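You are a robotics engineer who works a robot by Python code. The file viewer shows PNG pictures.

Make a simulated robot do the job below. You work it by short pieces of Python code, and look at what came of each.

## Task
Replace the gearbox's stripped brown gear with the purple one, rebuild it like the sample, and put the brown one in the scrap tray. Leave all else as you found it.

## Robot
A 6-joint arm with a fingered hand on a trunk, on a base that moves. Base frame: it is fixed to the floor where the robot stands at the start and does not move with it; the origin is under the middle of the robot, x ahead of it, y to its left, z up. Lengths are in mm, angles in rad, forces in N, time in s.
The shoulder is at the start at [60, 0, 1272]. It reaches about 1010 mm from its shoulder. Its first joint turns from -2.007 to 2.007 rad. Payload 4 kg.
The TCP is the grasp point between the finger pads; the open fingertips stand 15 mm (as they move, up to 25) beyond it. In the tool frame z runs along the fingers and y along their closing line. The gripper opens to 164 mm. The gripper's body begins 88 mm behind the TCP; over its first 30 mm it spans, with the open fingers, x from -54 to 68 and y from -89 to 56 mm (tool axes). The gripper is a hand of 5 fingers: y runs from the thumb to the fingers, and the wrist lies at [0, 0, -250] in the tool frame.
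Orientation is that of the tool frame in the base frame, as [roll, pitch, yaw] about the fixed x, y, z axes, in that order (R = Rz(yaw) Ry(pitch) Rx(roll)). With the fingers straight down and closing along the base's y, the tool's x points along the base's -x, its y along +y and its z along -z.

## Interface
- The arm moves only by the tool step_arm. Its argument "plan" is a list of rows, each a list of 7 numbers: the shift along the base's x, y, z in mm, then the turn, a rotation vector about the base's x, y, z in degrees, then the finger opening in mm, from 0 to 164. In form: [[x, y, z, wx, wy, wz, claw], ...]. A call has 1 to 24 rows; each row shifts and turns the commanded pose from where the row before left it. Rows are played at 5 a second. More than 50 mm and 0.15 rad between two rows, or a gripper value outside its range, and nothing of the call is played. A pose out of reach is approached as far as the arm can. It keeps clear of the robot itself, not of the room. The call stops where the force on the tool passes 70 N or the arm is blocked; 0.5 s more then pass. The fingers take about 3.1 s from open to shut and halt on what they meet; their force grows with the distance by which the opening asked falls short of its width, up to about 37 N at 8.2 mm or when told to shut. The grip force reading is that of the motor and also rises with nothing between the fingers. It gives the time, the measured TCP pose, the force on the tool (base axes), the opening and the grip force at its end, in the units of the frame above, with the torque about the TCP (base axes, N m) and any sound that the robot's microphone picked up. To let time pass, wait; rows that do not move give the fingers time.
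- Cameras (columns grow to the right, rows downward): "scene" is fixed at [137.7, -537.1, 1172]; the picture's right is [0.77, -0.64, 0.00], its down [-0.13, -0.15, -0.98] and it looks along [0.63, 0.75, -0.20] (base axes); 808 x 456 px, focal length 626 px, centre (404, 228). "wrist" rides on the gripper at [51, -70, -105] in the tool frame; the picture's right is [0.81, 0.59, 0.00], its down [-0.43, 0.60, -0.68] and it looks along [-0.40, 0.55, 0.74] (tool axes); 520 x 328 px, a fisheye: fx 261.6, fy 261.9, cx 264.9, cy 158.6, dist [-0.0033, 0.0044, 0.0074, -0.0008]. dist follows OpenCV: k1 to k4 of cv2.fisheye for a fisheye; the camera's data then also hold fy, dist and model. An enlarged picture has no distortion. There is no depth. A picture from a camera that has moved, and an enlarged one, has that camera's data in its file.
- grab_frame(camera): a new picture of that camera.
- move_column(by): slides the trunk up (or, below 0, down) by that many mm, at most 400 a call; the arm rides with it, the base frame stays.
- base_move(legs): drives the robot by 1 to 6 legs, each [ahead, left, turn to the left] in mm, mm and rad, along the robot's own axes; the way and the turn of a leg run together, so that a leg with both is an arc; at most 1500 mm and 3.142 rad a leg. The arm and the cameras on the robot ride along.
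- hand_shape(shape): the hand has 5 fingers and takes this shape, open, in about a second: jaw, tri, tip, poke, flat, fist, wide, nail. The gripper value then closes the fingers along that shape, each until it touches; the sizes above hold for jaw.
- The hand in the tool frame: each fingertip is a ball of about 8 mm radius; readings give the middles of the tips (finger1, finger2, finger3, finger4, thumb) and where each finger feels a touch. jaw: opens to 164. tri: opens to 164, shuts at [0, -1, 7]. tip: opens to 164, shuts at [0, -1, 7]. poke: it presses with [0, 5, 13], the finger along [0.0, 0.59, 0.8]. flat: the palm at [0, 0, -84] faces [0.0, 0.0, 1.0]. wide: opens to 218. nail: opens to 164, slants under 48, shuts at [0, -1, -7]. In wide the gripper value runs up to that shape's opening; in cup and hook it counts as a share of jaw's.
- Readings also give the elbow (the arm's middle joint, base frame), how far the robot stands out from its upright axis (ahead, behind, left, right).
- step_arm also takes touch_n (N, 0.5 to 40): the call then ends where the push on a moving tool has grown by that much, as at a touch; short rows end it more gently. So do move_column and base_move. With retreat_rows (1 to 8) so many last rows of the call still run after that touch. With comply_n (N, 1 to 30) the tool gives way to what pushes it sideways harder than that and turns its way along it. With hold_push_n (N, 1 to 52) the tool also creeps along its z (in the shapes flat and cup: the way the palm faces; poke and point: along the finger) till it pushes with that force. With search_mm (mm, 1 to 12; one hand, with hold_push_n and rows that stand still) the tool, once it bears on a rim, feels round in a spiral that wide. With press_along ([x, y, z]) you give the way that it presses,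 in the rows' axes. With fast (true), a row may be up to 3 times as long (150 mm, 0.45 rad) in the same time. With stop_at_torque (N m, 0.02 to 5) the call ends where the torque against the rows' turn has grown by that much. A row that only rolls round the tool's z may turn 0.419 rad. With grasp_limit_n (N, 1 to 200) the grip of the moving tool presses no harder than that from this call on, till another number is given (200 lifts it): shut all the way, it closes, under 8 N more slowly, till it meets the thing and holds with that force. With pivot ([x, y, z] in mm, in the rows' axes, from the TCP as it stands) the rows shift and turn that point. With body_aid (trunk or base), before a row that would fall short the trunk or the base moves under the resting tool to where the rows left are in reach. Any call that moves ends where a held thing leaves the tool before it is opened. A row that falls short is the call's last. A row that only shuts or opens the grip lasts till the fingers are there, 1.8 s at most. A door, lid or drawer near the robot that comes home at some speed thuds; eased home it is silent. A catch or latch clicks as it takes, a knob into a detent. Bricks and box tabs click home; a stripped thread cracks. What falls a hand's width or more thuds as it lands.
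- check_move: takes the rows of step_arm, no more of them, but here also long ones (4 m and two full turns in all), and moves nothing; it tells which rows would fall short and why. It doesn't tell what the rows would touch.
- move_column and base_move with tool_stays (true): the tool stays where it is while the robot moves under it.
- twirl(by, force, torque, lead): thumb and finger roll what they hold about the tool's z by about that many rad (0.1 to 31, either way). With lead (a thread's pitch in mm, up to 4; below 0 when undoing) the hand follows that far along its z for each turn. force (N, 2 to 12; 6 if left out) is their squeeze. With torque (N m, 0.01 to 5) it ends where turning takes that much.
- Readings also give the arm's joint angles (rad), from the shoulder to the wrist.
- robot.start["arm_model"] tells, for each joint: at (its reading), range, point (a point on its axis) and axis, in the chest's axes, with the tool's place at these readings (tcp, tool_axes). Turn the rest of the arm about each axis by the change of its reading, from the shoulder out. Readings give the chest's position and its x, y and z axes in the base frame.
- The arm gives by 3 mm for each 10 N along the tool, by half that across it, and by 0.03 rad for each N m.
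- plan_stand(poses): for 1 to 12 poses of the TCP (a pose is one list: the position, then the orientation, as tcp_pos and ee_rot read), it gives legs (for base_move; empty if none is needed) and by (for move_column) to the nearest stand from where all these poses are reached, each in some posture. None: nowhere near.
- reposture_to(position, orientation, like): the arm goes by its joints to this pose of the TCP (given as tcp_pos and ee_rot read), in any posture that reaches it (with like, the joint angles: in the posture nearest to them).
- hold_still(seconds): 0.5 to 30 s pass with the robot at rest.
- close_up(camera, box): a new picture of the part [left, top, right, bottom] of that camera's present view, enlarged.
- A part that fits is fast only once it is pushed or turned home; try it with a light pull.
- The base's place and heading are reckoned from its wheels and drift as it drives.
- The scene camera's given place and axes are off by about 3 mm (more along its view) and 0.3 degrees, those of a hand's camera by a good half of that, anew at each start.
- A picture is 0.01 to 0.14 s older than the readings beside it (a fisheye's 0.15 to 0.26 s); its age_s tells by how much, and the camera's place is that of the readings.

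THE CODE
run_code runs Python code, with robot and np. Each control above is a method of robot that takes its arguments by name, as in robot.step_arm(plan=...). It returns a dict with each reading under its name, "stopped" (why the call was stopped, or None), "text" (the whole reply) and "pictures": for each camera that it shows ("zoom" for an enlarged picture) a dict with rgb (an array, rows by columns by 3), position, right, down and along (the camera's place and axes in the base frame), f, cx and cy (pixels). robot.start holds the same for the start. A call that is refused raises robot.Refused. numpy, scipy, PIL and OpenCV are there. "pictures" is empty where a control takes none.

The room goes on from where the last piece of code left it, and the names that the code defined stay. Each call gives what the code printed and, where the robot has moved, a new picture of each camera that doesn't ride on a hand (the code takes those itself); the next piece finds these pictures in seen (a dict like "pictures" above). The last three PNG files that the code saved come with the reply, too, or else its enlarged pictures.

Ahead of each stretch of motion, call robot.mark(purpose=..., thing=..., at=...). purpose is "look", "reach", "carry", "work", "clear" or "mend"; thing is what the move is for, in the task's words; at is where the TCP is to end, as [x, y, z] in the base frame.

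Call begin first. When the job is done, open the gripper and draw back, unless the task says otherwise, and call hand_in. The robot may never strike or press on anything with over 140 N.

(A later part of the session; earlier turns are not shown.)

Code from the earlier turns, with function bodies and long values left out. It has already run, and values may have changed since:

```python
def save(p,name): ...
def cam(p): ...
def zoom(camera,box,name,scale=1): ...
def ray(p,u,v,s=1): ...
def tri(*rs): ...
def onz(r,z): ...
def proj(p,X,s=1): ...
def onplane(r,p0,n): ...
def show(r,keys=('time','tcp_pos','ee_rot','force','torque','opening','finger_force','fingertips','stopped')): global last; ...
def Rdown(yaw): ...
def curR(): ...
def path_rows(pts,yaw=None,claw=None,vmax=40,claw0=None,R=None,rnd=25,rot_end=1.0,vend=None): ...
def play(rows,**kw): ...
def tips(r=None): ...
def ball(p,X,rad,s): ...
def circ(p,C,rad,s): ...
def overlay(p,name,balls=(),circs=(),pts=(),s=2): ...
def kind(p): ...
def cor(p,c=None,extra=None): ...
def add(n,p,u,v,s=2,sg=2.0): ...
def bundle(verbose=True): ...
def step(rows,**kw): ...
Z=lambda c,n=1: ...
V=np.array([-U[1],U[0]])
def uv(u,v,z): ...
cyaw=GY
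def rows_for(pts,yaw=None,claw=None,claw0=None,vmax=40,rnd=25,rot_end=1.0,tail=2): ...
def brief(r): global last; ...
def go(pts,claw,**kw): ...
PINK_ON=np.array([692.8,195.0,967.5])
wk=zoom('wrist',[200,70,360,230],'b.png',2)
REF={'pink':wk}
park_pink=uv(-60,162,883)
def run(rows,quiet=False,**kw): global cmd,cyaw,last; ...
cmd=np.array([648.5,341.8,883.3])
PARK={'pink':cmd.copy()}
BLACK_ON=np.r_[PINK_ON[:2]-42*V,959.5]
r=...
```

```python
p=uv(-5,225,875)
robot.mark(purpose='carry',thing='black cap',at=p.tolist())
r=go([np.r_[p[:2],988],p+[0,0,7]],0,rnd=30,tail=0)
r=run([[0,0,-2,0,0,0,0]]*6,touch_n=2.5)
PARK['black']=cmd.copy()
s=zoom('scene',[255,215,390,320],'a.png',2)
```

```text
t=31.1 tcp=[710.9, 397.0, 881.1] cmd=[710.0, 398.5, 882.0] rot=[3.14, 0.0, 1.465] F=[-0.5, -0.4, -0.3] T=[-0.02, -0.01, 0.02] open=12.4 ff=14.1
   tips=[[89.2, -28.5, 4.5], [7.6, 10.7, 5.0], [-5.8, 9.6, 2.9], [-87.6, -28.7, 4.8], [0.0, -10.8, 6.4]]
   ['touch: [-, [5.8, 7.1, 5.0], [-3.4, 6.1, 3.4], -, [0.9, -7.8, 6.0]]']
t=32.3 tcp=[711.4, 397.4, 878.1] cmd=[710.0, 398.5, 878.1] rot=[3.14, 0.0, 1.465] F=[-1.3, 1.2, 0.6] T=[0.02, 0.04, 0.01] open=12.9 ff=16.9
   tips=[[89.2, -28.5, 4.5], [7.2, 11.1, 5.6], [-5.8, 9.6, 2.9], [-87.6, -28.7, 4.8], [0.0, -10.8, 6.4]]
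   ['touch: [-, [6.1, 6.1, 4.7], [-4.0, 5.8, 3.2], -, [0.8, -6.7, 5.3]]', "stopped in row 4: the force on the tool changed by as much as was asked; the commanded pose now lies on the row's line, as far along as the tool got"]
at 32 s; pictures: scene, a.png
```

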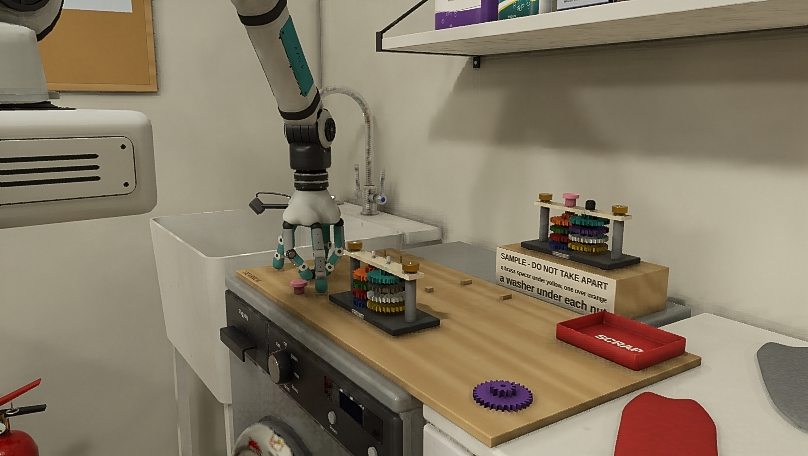

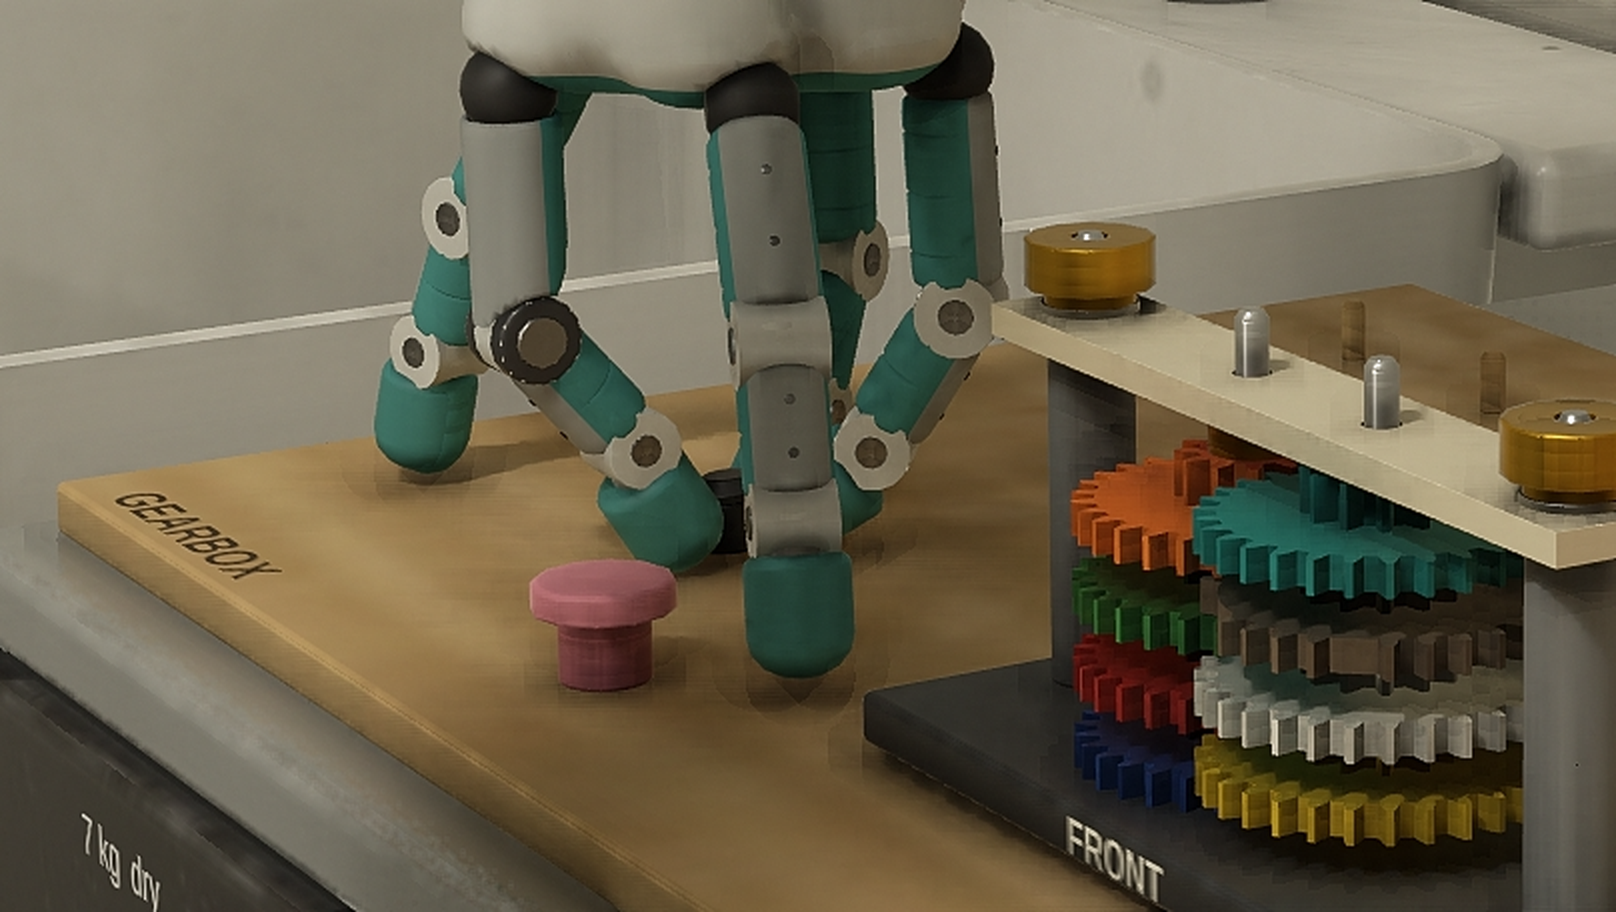

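```python
w=zoom('wrist',[200,70,360,230],'b.png',2)
s=zoom('scene',[295,262,335,292],'a.png',2)
```

```text
at 32 s; pictures: b.png, a.png
```

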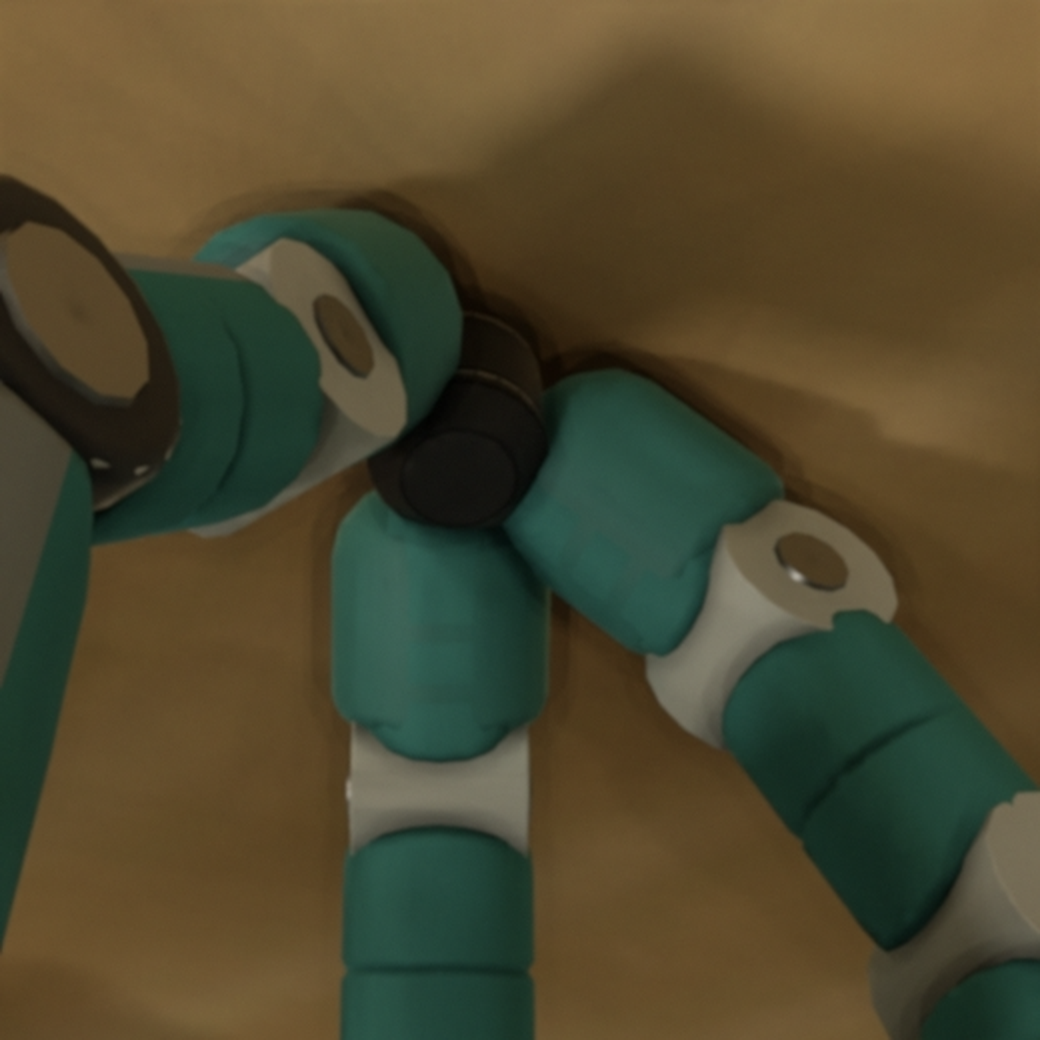

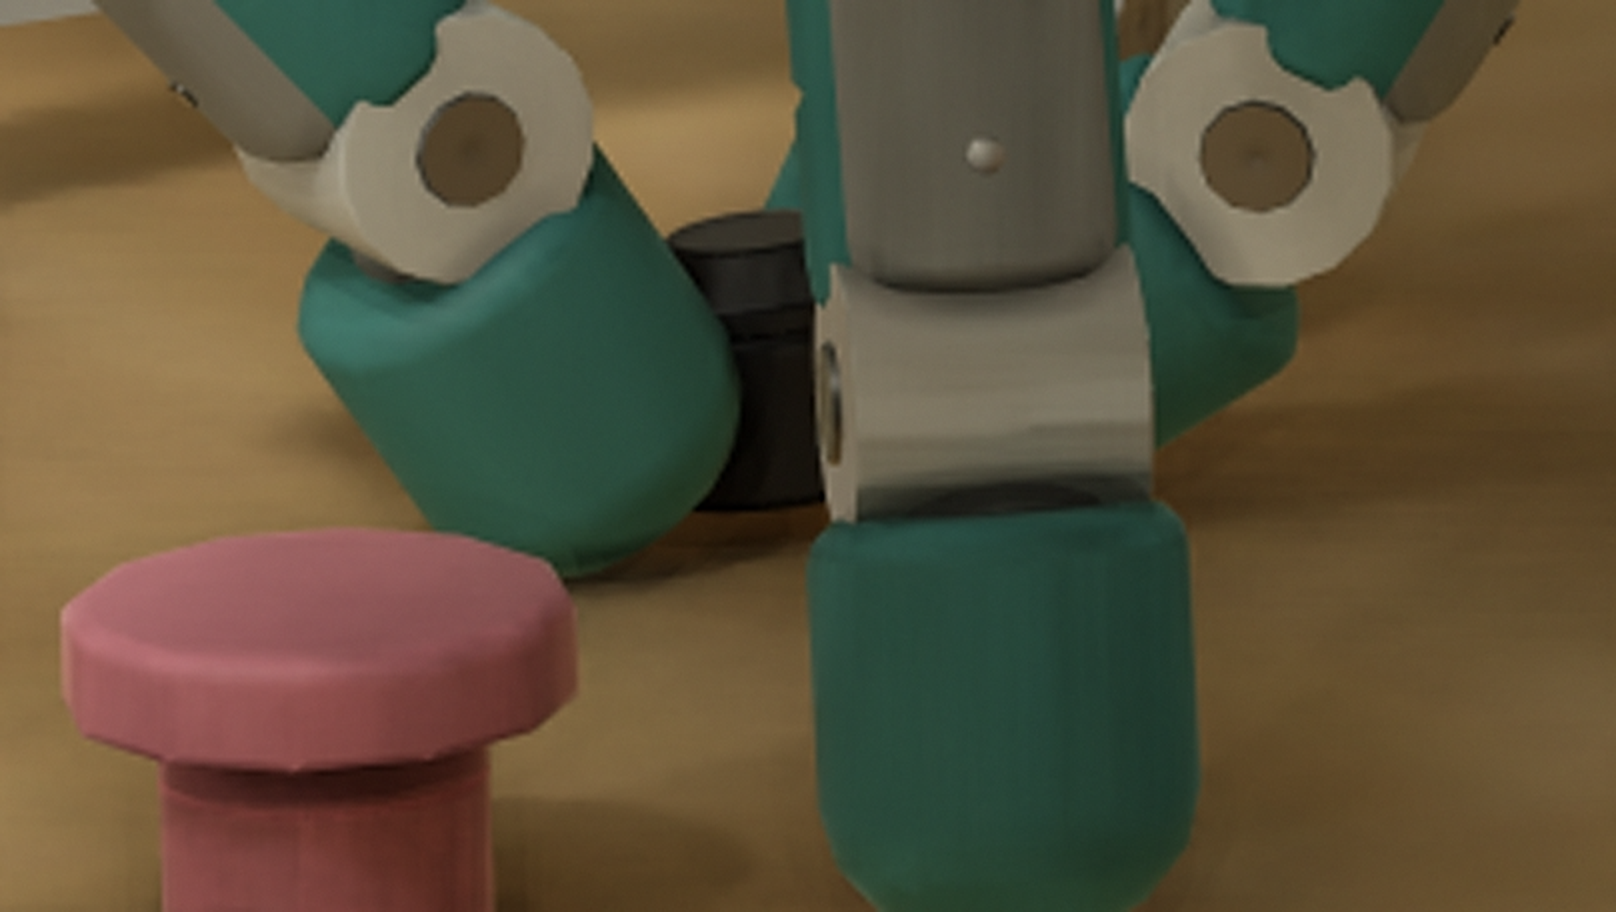

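```python
print('cap bottom',onplane(ray(cor(s),745,512,2),np.r_[cmd[:2]-8*np.array([0.53,0.85]),0],np.array([0.53,0.85,0])))
robot.mark(purpose='clear',thing='black cap',at=(cmd+[0,0,40]).tolist())
r=run(Z(38))
G=PINK_ON[:2]-21*V
NUTL_ON=np.r_[G+78*V,959.5]; NUTR_ON=np.r_[G-78*V,959.5]
robot.mark(purpose='reach',thing='left nut',at=NUTL_ON.tolist())
r=go([np.r_[cmd[:2],988],np.r_[NUTL_ON[:2],988],NUTL_ON+[0,0,8]],38,rnd=22,tail=0)
r=go([NUTL_ON],38,vmax=6,tail=3)
w=zoom('wrist',[200,70,360,230],'b.png',2)
s=zoom('scene',[280,225,415,301],'a.png',2)
```

```text
cap bottom [704.8 392.3 860.5]
t=34.0 tcp=[711.9, 398.2, 877.8] cmd=[710.0, 398.5, 878.1] rot=[3.138, 0.0, 1.465] F=[-0.1, -0.2, 2.0] T=[-0.04, -0.03, 0.03] open=36.9 ff=0.1
   tips=[[111.2, -35.2, -9.1], [15.3, 22.9, 6.5], [-15.8, 23.0, 7.1], [-111.9, -36.1, -9.8], [-0.2, -27.4, 7.3]]
   ['mean force: [0.22, 0.17, 0.92]', 'touch: [-, -, [-17.0, 20.1, 16.2], -, -]']
t=36.2 tcp=[700.9, 253.1, 967.3] cmd=[699.0, 251.7, 967.5] rot=[3.14, 0.0, 1.467] F=[0.5, 0.2, -0.1] T=[0.0, 0.0, -0.02] open=37.4 ff=0.0
   tips=[[111.2, -35.2, -9.1], [15.3, 22.9, 6.5], [-16.1, 22.8, 5.3], [-111.6, -36.1, -10.7], [-0.2, -27.4, 7.3]]
   []
t=37.3 tcp=[700.7, 251.8, 960.1] cmd=[699.0, 251.7, 959.5] rot=[3.138, 0.0, 1.465] F=[-0.1, 0.4, -0.2] T=[0.03, 0.03, 0.0] open=37.4 ff=0.0
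   tips=[[111.2, -35.2, -9.1], [15.3, 22.9, 6.5], [-16.1, 22.8, 5.3], [-111.6, -36.1, -10.7], [-0.2, -27.4, 7.3]]
   ['mean force: [0.21, -0.02, 0.11]']
at 37 s; pictures: scene, b.png, a.png
```

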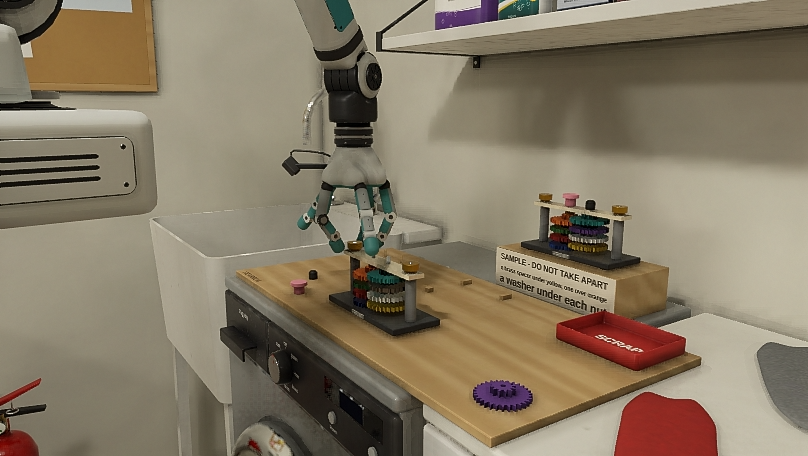

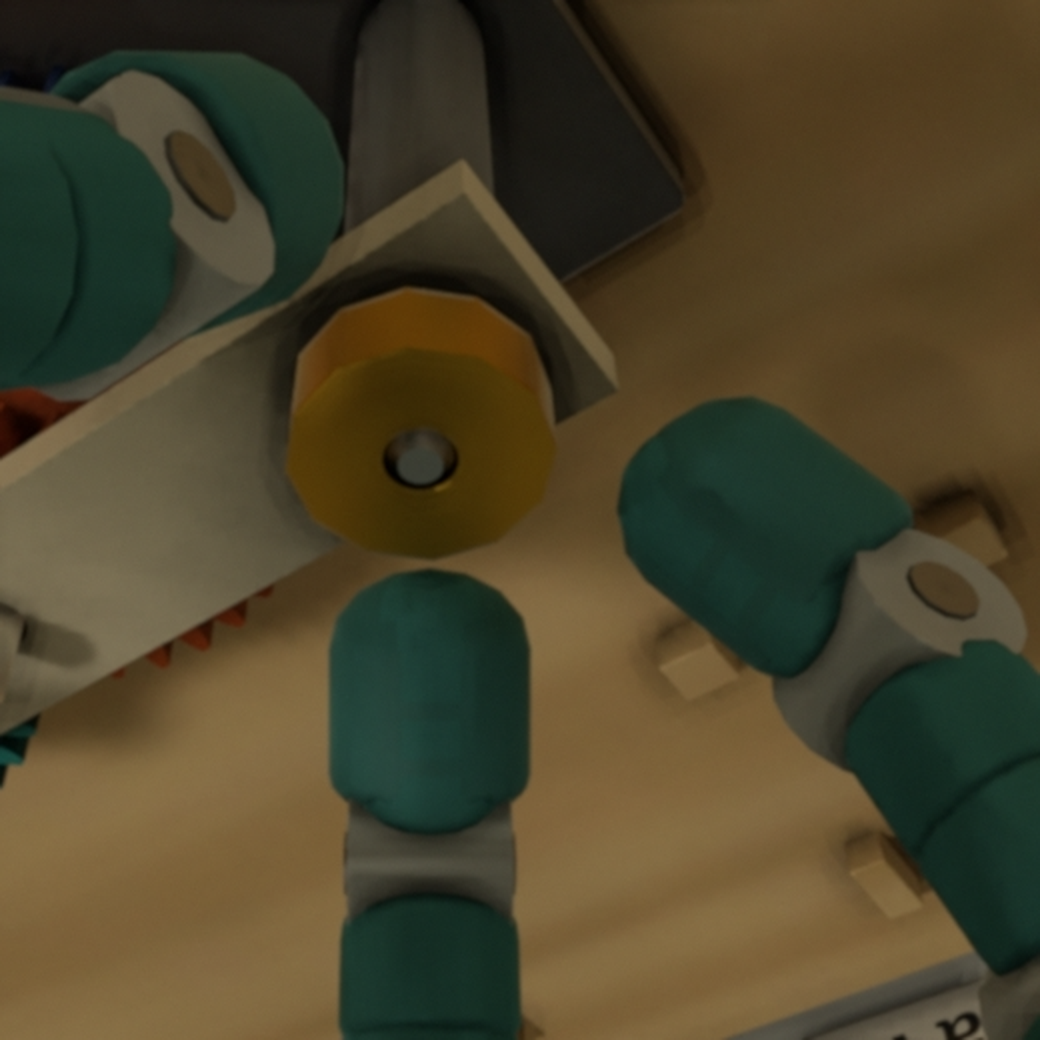

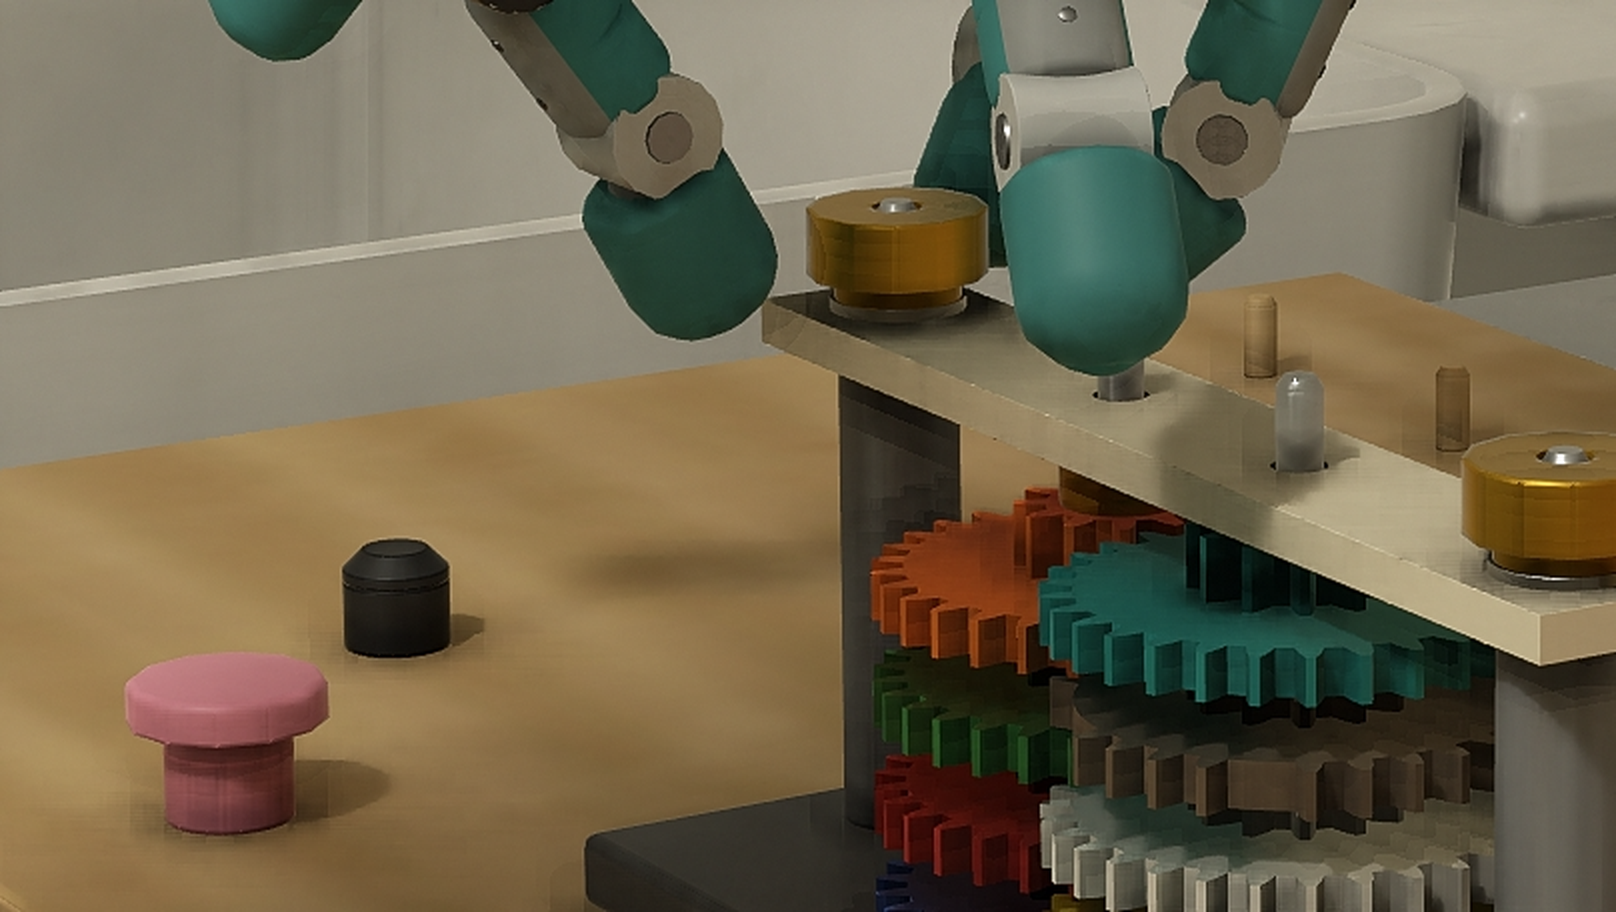

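```python
s0=zoom('scene',[325,230,385,264],'a.png',2)
NUTL_ON=cmd+[-0.7,-0.8,0.5]
r=run([[-0.7,-0.8,0.5,0,0,0,30]]+Z(30,1))
robot.mark(purpose='work',thing='left nut, unscrew',at=(NUTL_ON+[0,0,10]).tolist())
r=robot.twirl(by=-6.3,force=8,lead=-1.0); brief(r)
s1=zoom('scene',[325,230,385,264],'c.png',2)
w=zoom('wrist',[200,70,360,230],'b.png',2)
```

```text
t=38.2 tcp=[699.0, 250.7, 960.7] cmd=[698.3, 250.9, 960.0] rot=[3.14, 0.0, 1.465] F=[-1.4, 1.2, -2.6] T=[-0.02, 0.0, -0.03] open=30.4 ff=0.0
   tips=[[109.4, -35.9, -7.8], [11.8, 14.5, 4.5], [-9.9, 14.8, 4.7], [-108.7, -35.3, -7.2], [-0.2, -18.1, 5.1]]
   ['touch: [-, [8.2, 9.2, 3.6], [-8.6, 7.7, 3.4], -, [0.1, -12.0, 3.3]]']
Traceback (most recent call last):
  File "code28", line 5, in <module>
    r=robot.twirl(by=-6.3,force=8,lead=-1.0); brief(r)
Refused: the controller broke the call off; the robot may have moved
at 104 s; pictures: scene, a.png
```

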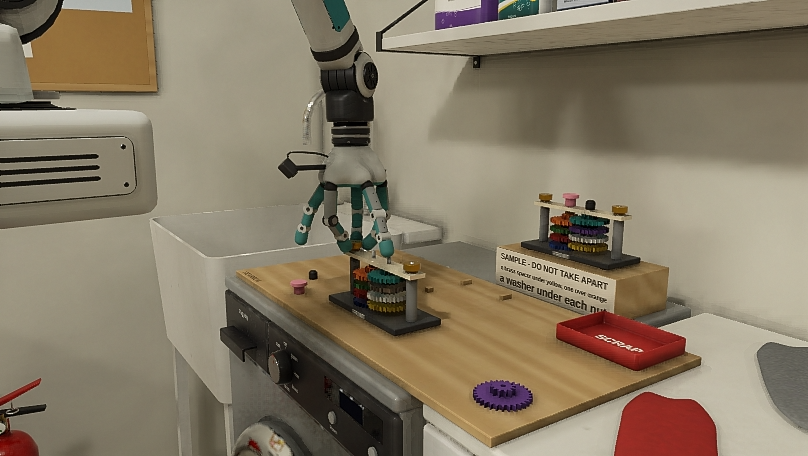

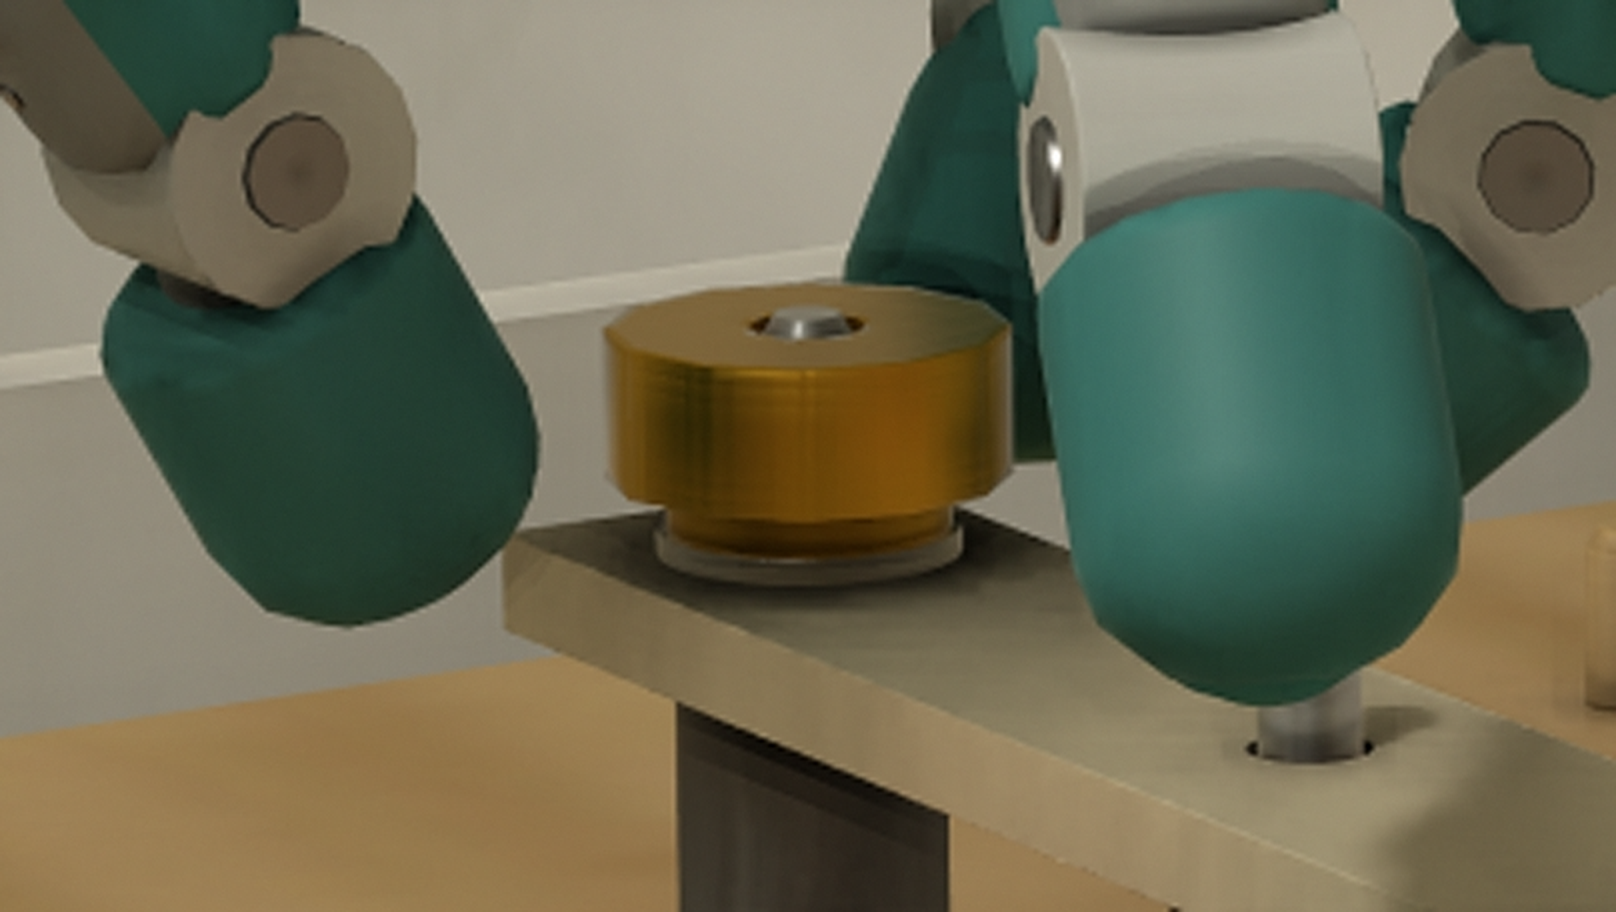

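```python
s1=zoom('scene',[325,230,385,264],'c.png',2)
w=zoom('wrist',[200,70,360,230],'b.png',2)
s=zoom('scene',[270,170,470,340],'a.png',2)
print(cam(w))
r=robot.hold_still(seconds=0.5); print(r['text']); last=r
```

```text
{'position': array([ 621.9,  291.4, 1063.7]), 'right': array([ 0.4217,  0.9059, -0.0398]), 'down': array([ 0.6707, -0.2821,  0.686 ]), 'along': array([ 0.6102, -0.3161, -0.7265]), 'f': 784.9, 'cx': 207.5, 'cy': 289.7, 'age_s': 0.214, 'rgb': (520, 520, 3)}
time: 104.8
tcp_pos: [698.0, 250.6, 961.7]
ee_rot: [-3.129, 0.038, 1.764]
force: [-0.8, -0.3, -0.3]
mean force: [-0.21, -0.21, 0.41]
torque: [-0.24, -0.03, -0.06]
opening: 19.2
finger_force: 19.9
shape: tip
fingertips: [[90.2, -30.3, 3.8], [10.2, 12.8, 6.0], [-10.9, 14.1, 6.8], [-94.0, -31.1, 3.1], [0.6, -14.8, 5.9]]
touch: [-, [7.1, 9.2, 7.1], [-6.3, 11.2, 7.0], [-94.4, -28.4, 9.1], [-1.1, -10.7, 6.6]]
joint angles: [-0.379, 0.721, 0.0, 1.777, -0.056, 0.663, 0.23]
elbow: [443.4, 158.9, 1510.0]
trunk travel left (down, up): [-800.0, 190.0]
robot x, y, heading: [136.6, 60.8, 0.004]
stands out: [620.0, 350.0, 316.0, 315.0]
chest position: [142.6, 63.9, 1271.6]
chest axes: [[1.0, -0.0006, -0.0017], [0.0006, 1.0, -0.0017], [0.0017, 0.0017, 1.0]]
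at 105 s; pictures: scene, c.png, b.png, a.png
```

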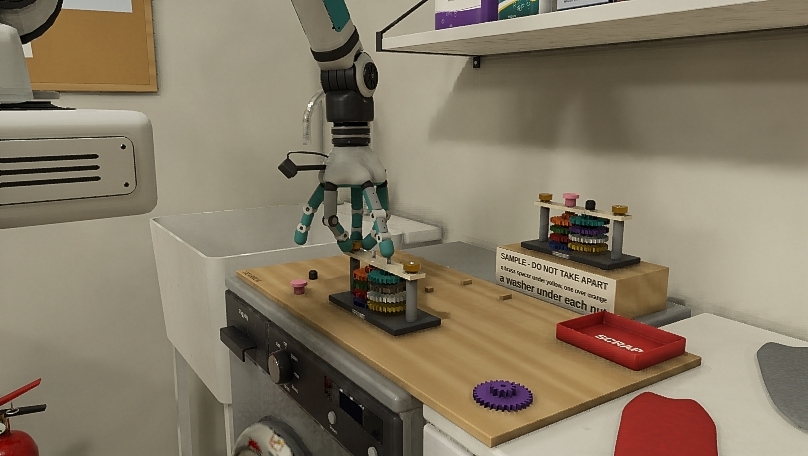

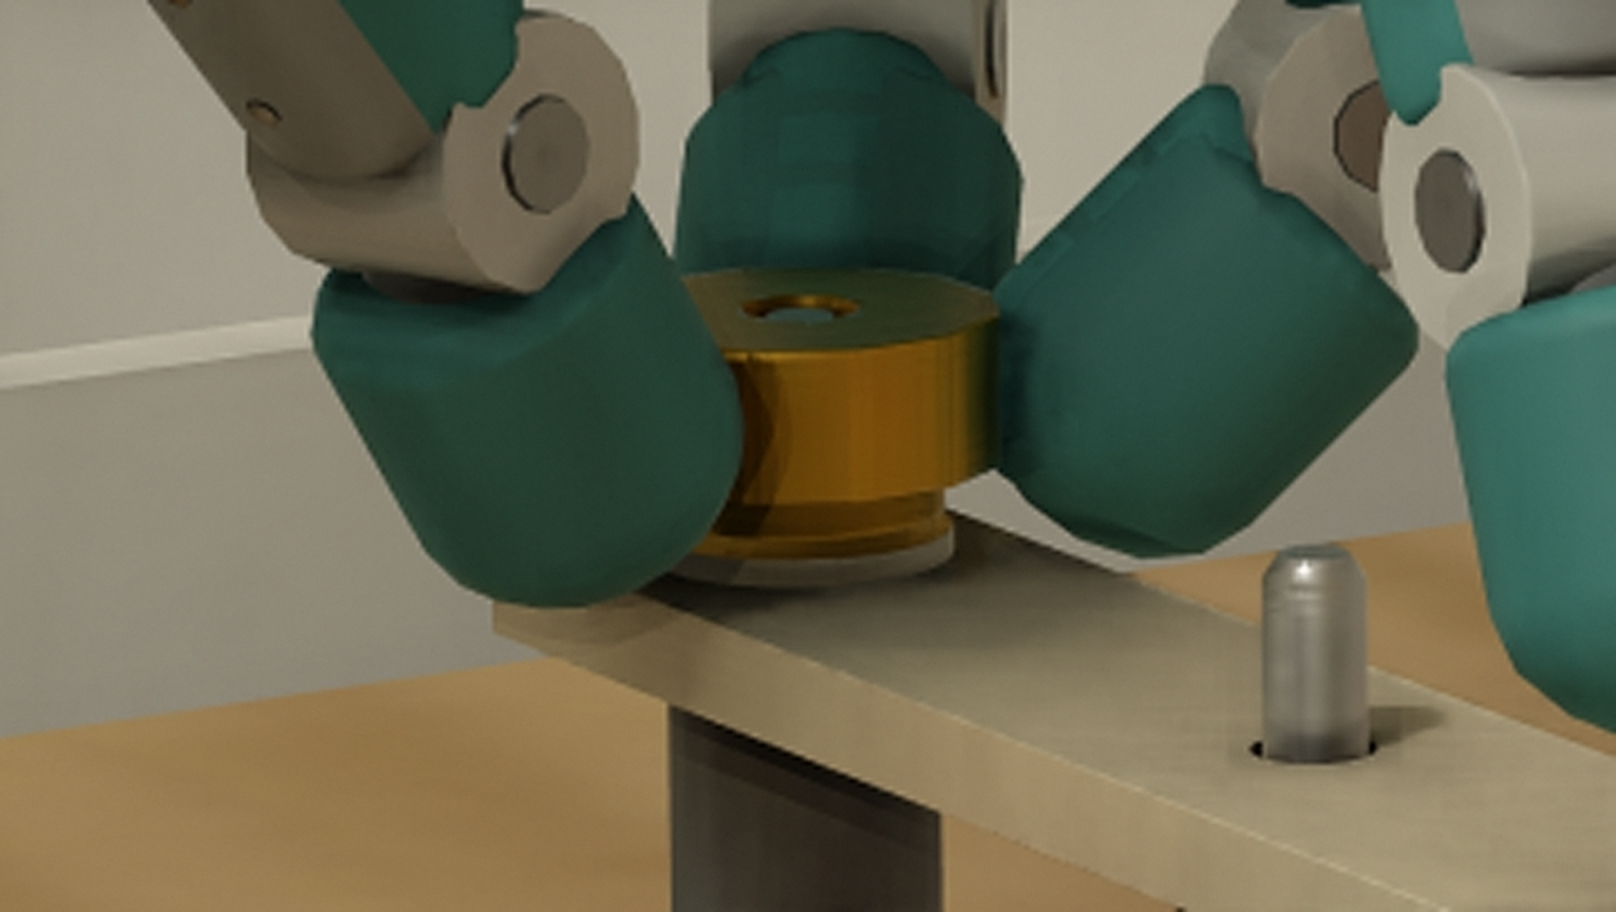

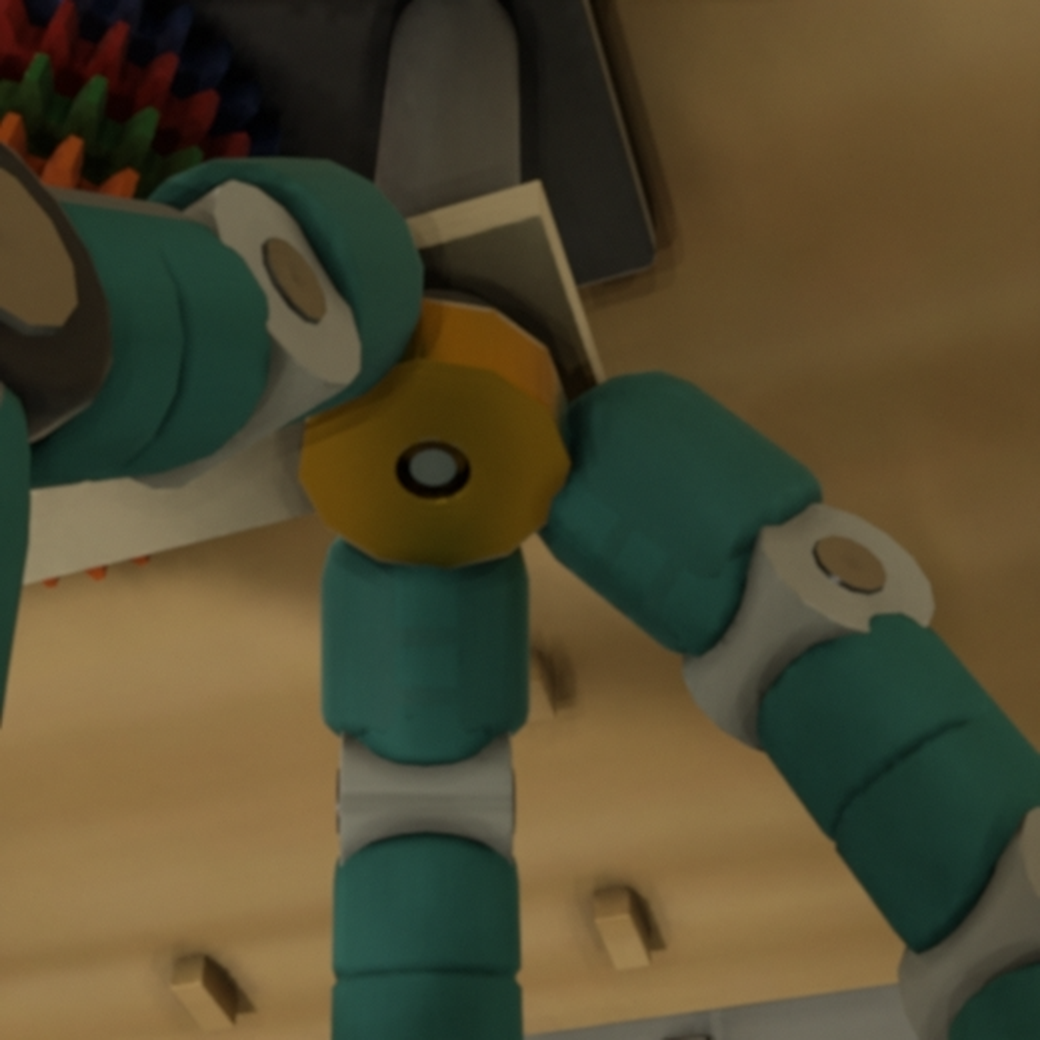

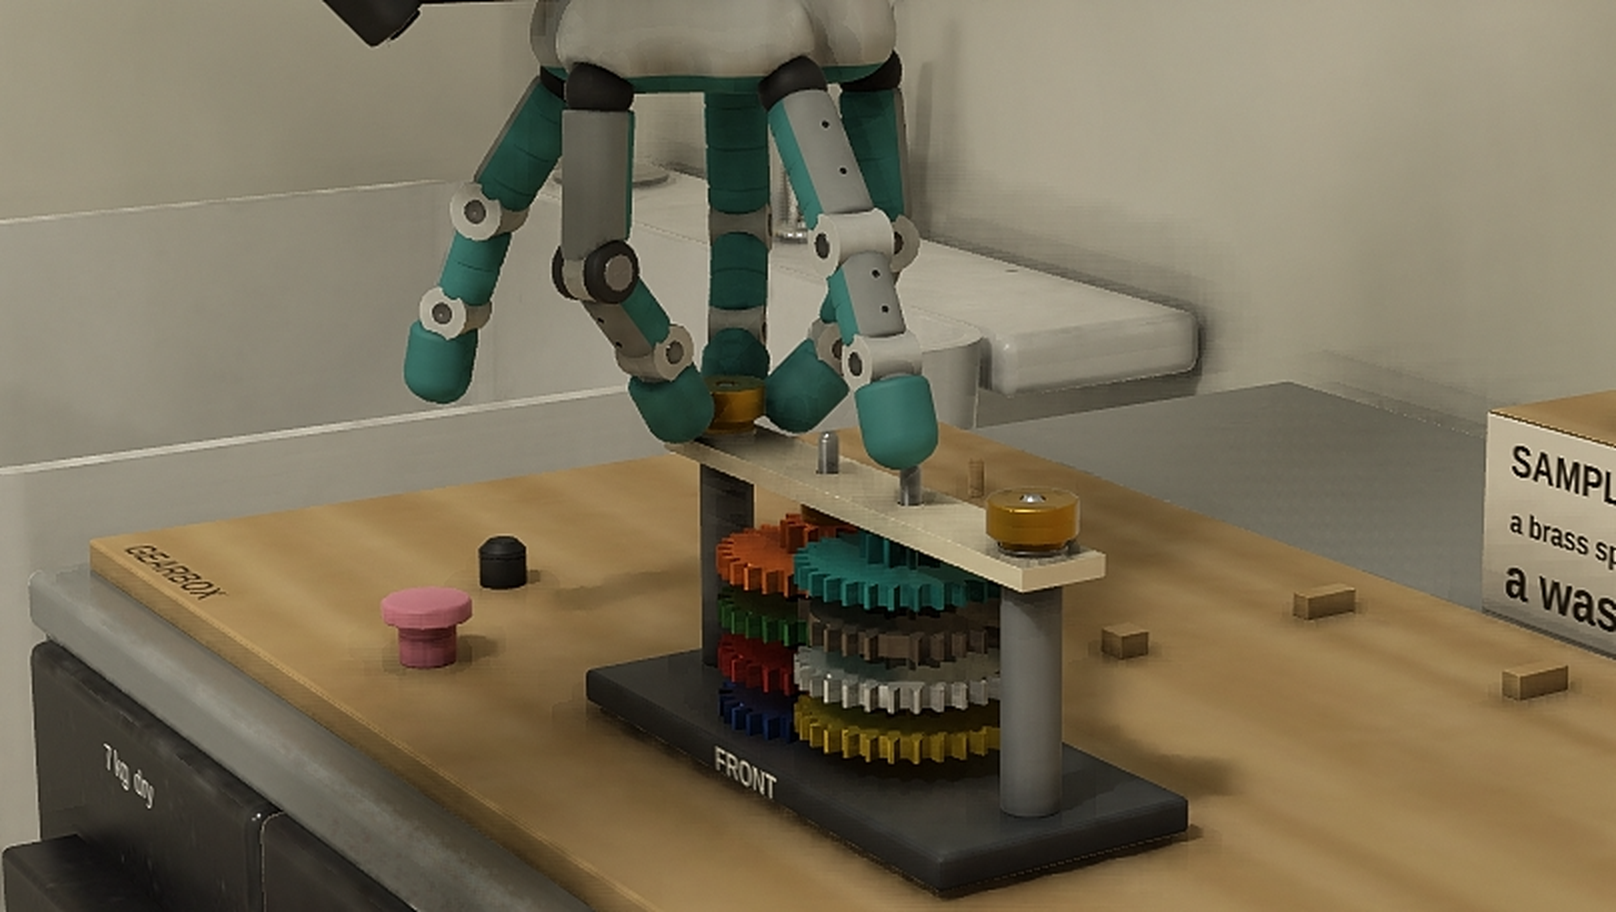

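```python
robot.mark(purpose='mend',thing='left nut, new grip without idle fingers',at=[698,251,990])
r=step(Z(40))
r=step([[0,0,6,0,0,0,40],[0,0,12,0,0,0,40],[0,0,10,0,0,0,40],[0,0,4,0,0,0,40]]+Z(40,1))
print(r['joint angles'])
```

```text
time=106.5 | tcp_pos=[698.4, 250.8, 962.1] | ee_rot=[-3.129, 0.035, 1.764] | force=[0.0, 0.5, 0.8] | torque=[0.0, 0.04, -0.01] | opening=39.7 | finger_force=0.1 | fingertips=[[111.6, -36.0, -10.3], [17.5, 23.0, 6.7], [-15.8, 22.2, 7.0], [-110.5, -35.8, -7.1], [0.5, -27.6, 6.9]] | stopped=None
    ['mean force: [-0.2, -0.33, 0.01]', "joints allow a turn about the tool's z of: [2.793, -3.142]"]
time=107.9 | tcp_pos=[697.8, 251.6, 993.8] | ee_rot=[-3.131, 0.035, 1.764] | force=[0.4, -0.1, -0.5] | torque=[-0.02, -0.02, 0.0] | opening=39.7 | finger_force=0.2 | fingertips=[[112.8, -37.1, -10.8], [17.5, 23.0, 6.7], [-15.8, 22.2, 7.0], [-111.1, -36.1, -9.4], [0.5, -27.6, 6.9]] | stopped=None
    ["joints allow a turn about the tool's z of: [2.793, -3.142]"]
[-0.377, 0.651, 0.0, 1.791, -0.044, 0.716, 0.216]
at 108 s; pictures: scene
```

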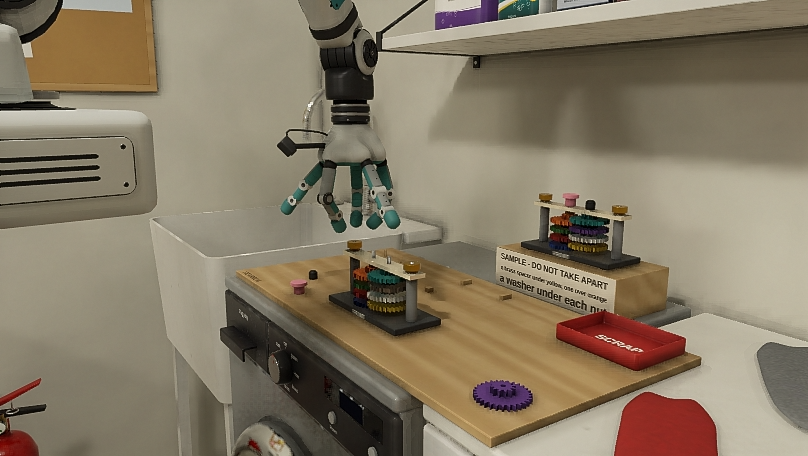

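```python
def level_vec():
    z=curR()[:,2]; a=np.cross(z,[0,0,-1.]); return np.degrees(a)
def roll_rows(deg,claw,dz=0.0,mx=23.5):
    n=int(np.ceil((abs(deg)+mx)/mx)); w=np.ones(n)
    if n>2: w[0]=w[-1]=0.5
    w/=w.sum()
    return [[0,0,dz*k,0,0,deg*k,claw] for k in w]
cmd=np.array([698.0,251.0,993.8]); cyaw=np.degrees(1.764)-90-0.14
robot.mark(purpose='reach',thing='left nut',at=[698,251,962])
r=robot.hand_shape(shape='jaw'); brief(r)
lv=level_vec(); print(lv)
rows=[[0,0,0,*lv,120]]+roll_rows(-142-cyaw,44)+Z(44,4)
r=run(rows); print(r['joint angles'],[l for l in r['text'].split('\n') if 'allow' in l])
w=zoom('wrist',[200,30,360,190],'b.png',2)
s=zoom('scene',[322,235,447,305],'a.png',2)
```

```text
t=108.8 tcp=[697.6, 251.4, 993.6] cmd=[698.0, 251.0, 993.8] rot=[-3.129, 0.035, 1.764] F=[0.4, -0.1, 0.6] T=[0.03, 0.05, -0.01] open=158.5 ff=0.1
   tips=[[86.8, -27.9, 6.2], [52.6, 70.8, 7.1], [-51.9, 71.6, 6.9], [-83.2, -27.3, 8.8], [0.0, -89.6, 7.0]]
   []
[ 2.10601153 -0.32313655  0.        ]
t=111.7 tcp=[697.6, 251.0, 992.4] cmd=[698.0, 251.0, 993.8] rot=[3.141, -0.005, -0.907] F=[-0.4, -0.2, 0.1] T=[0.01, -0.02, 0.0] open=44.7 ff=0.1
   tips=[[27.0, -8.9, 5.7], [17.0, 23.1, 5.6], [-16.5, 24.5, 5.6], [-28.5, -8.9, 5.8], [0.3, -30.1, 6.0]]
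   ['mean force: [-0.04, -0.11, 0.17]']
[-0.365, 0.642, 0.0, 1.808, -0.009, 0.686, 2.848] ["joints allow a turn about the tool's z of: [0.175, -5.76]"]
at 112 s; pictures: scene, b.png, a.png
```

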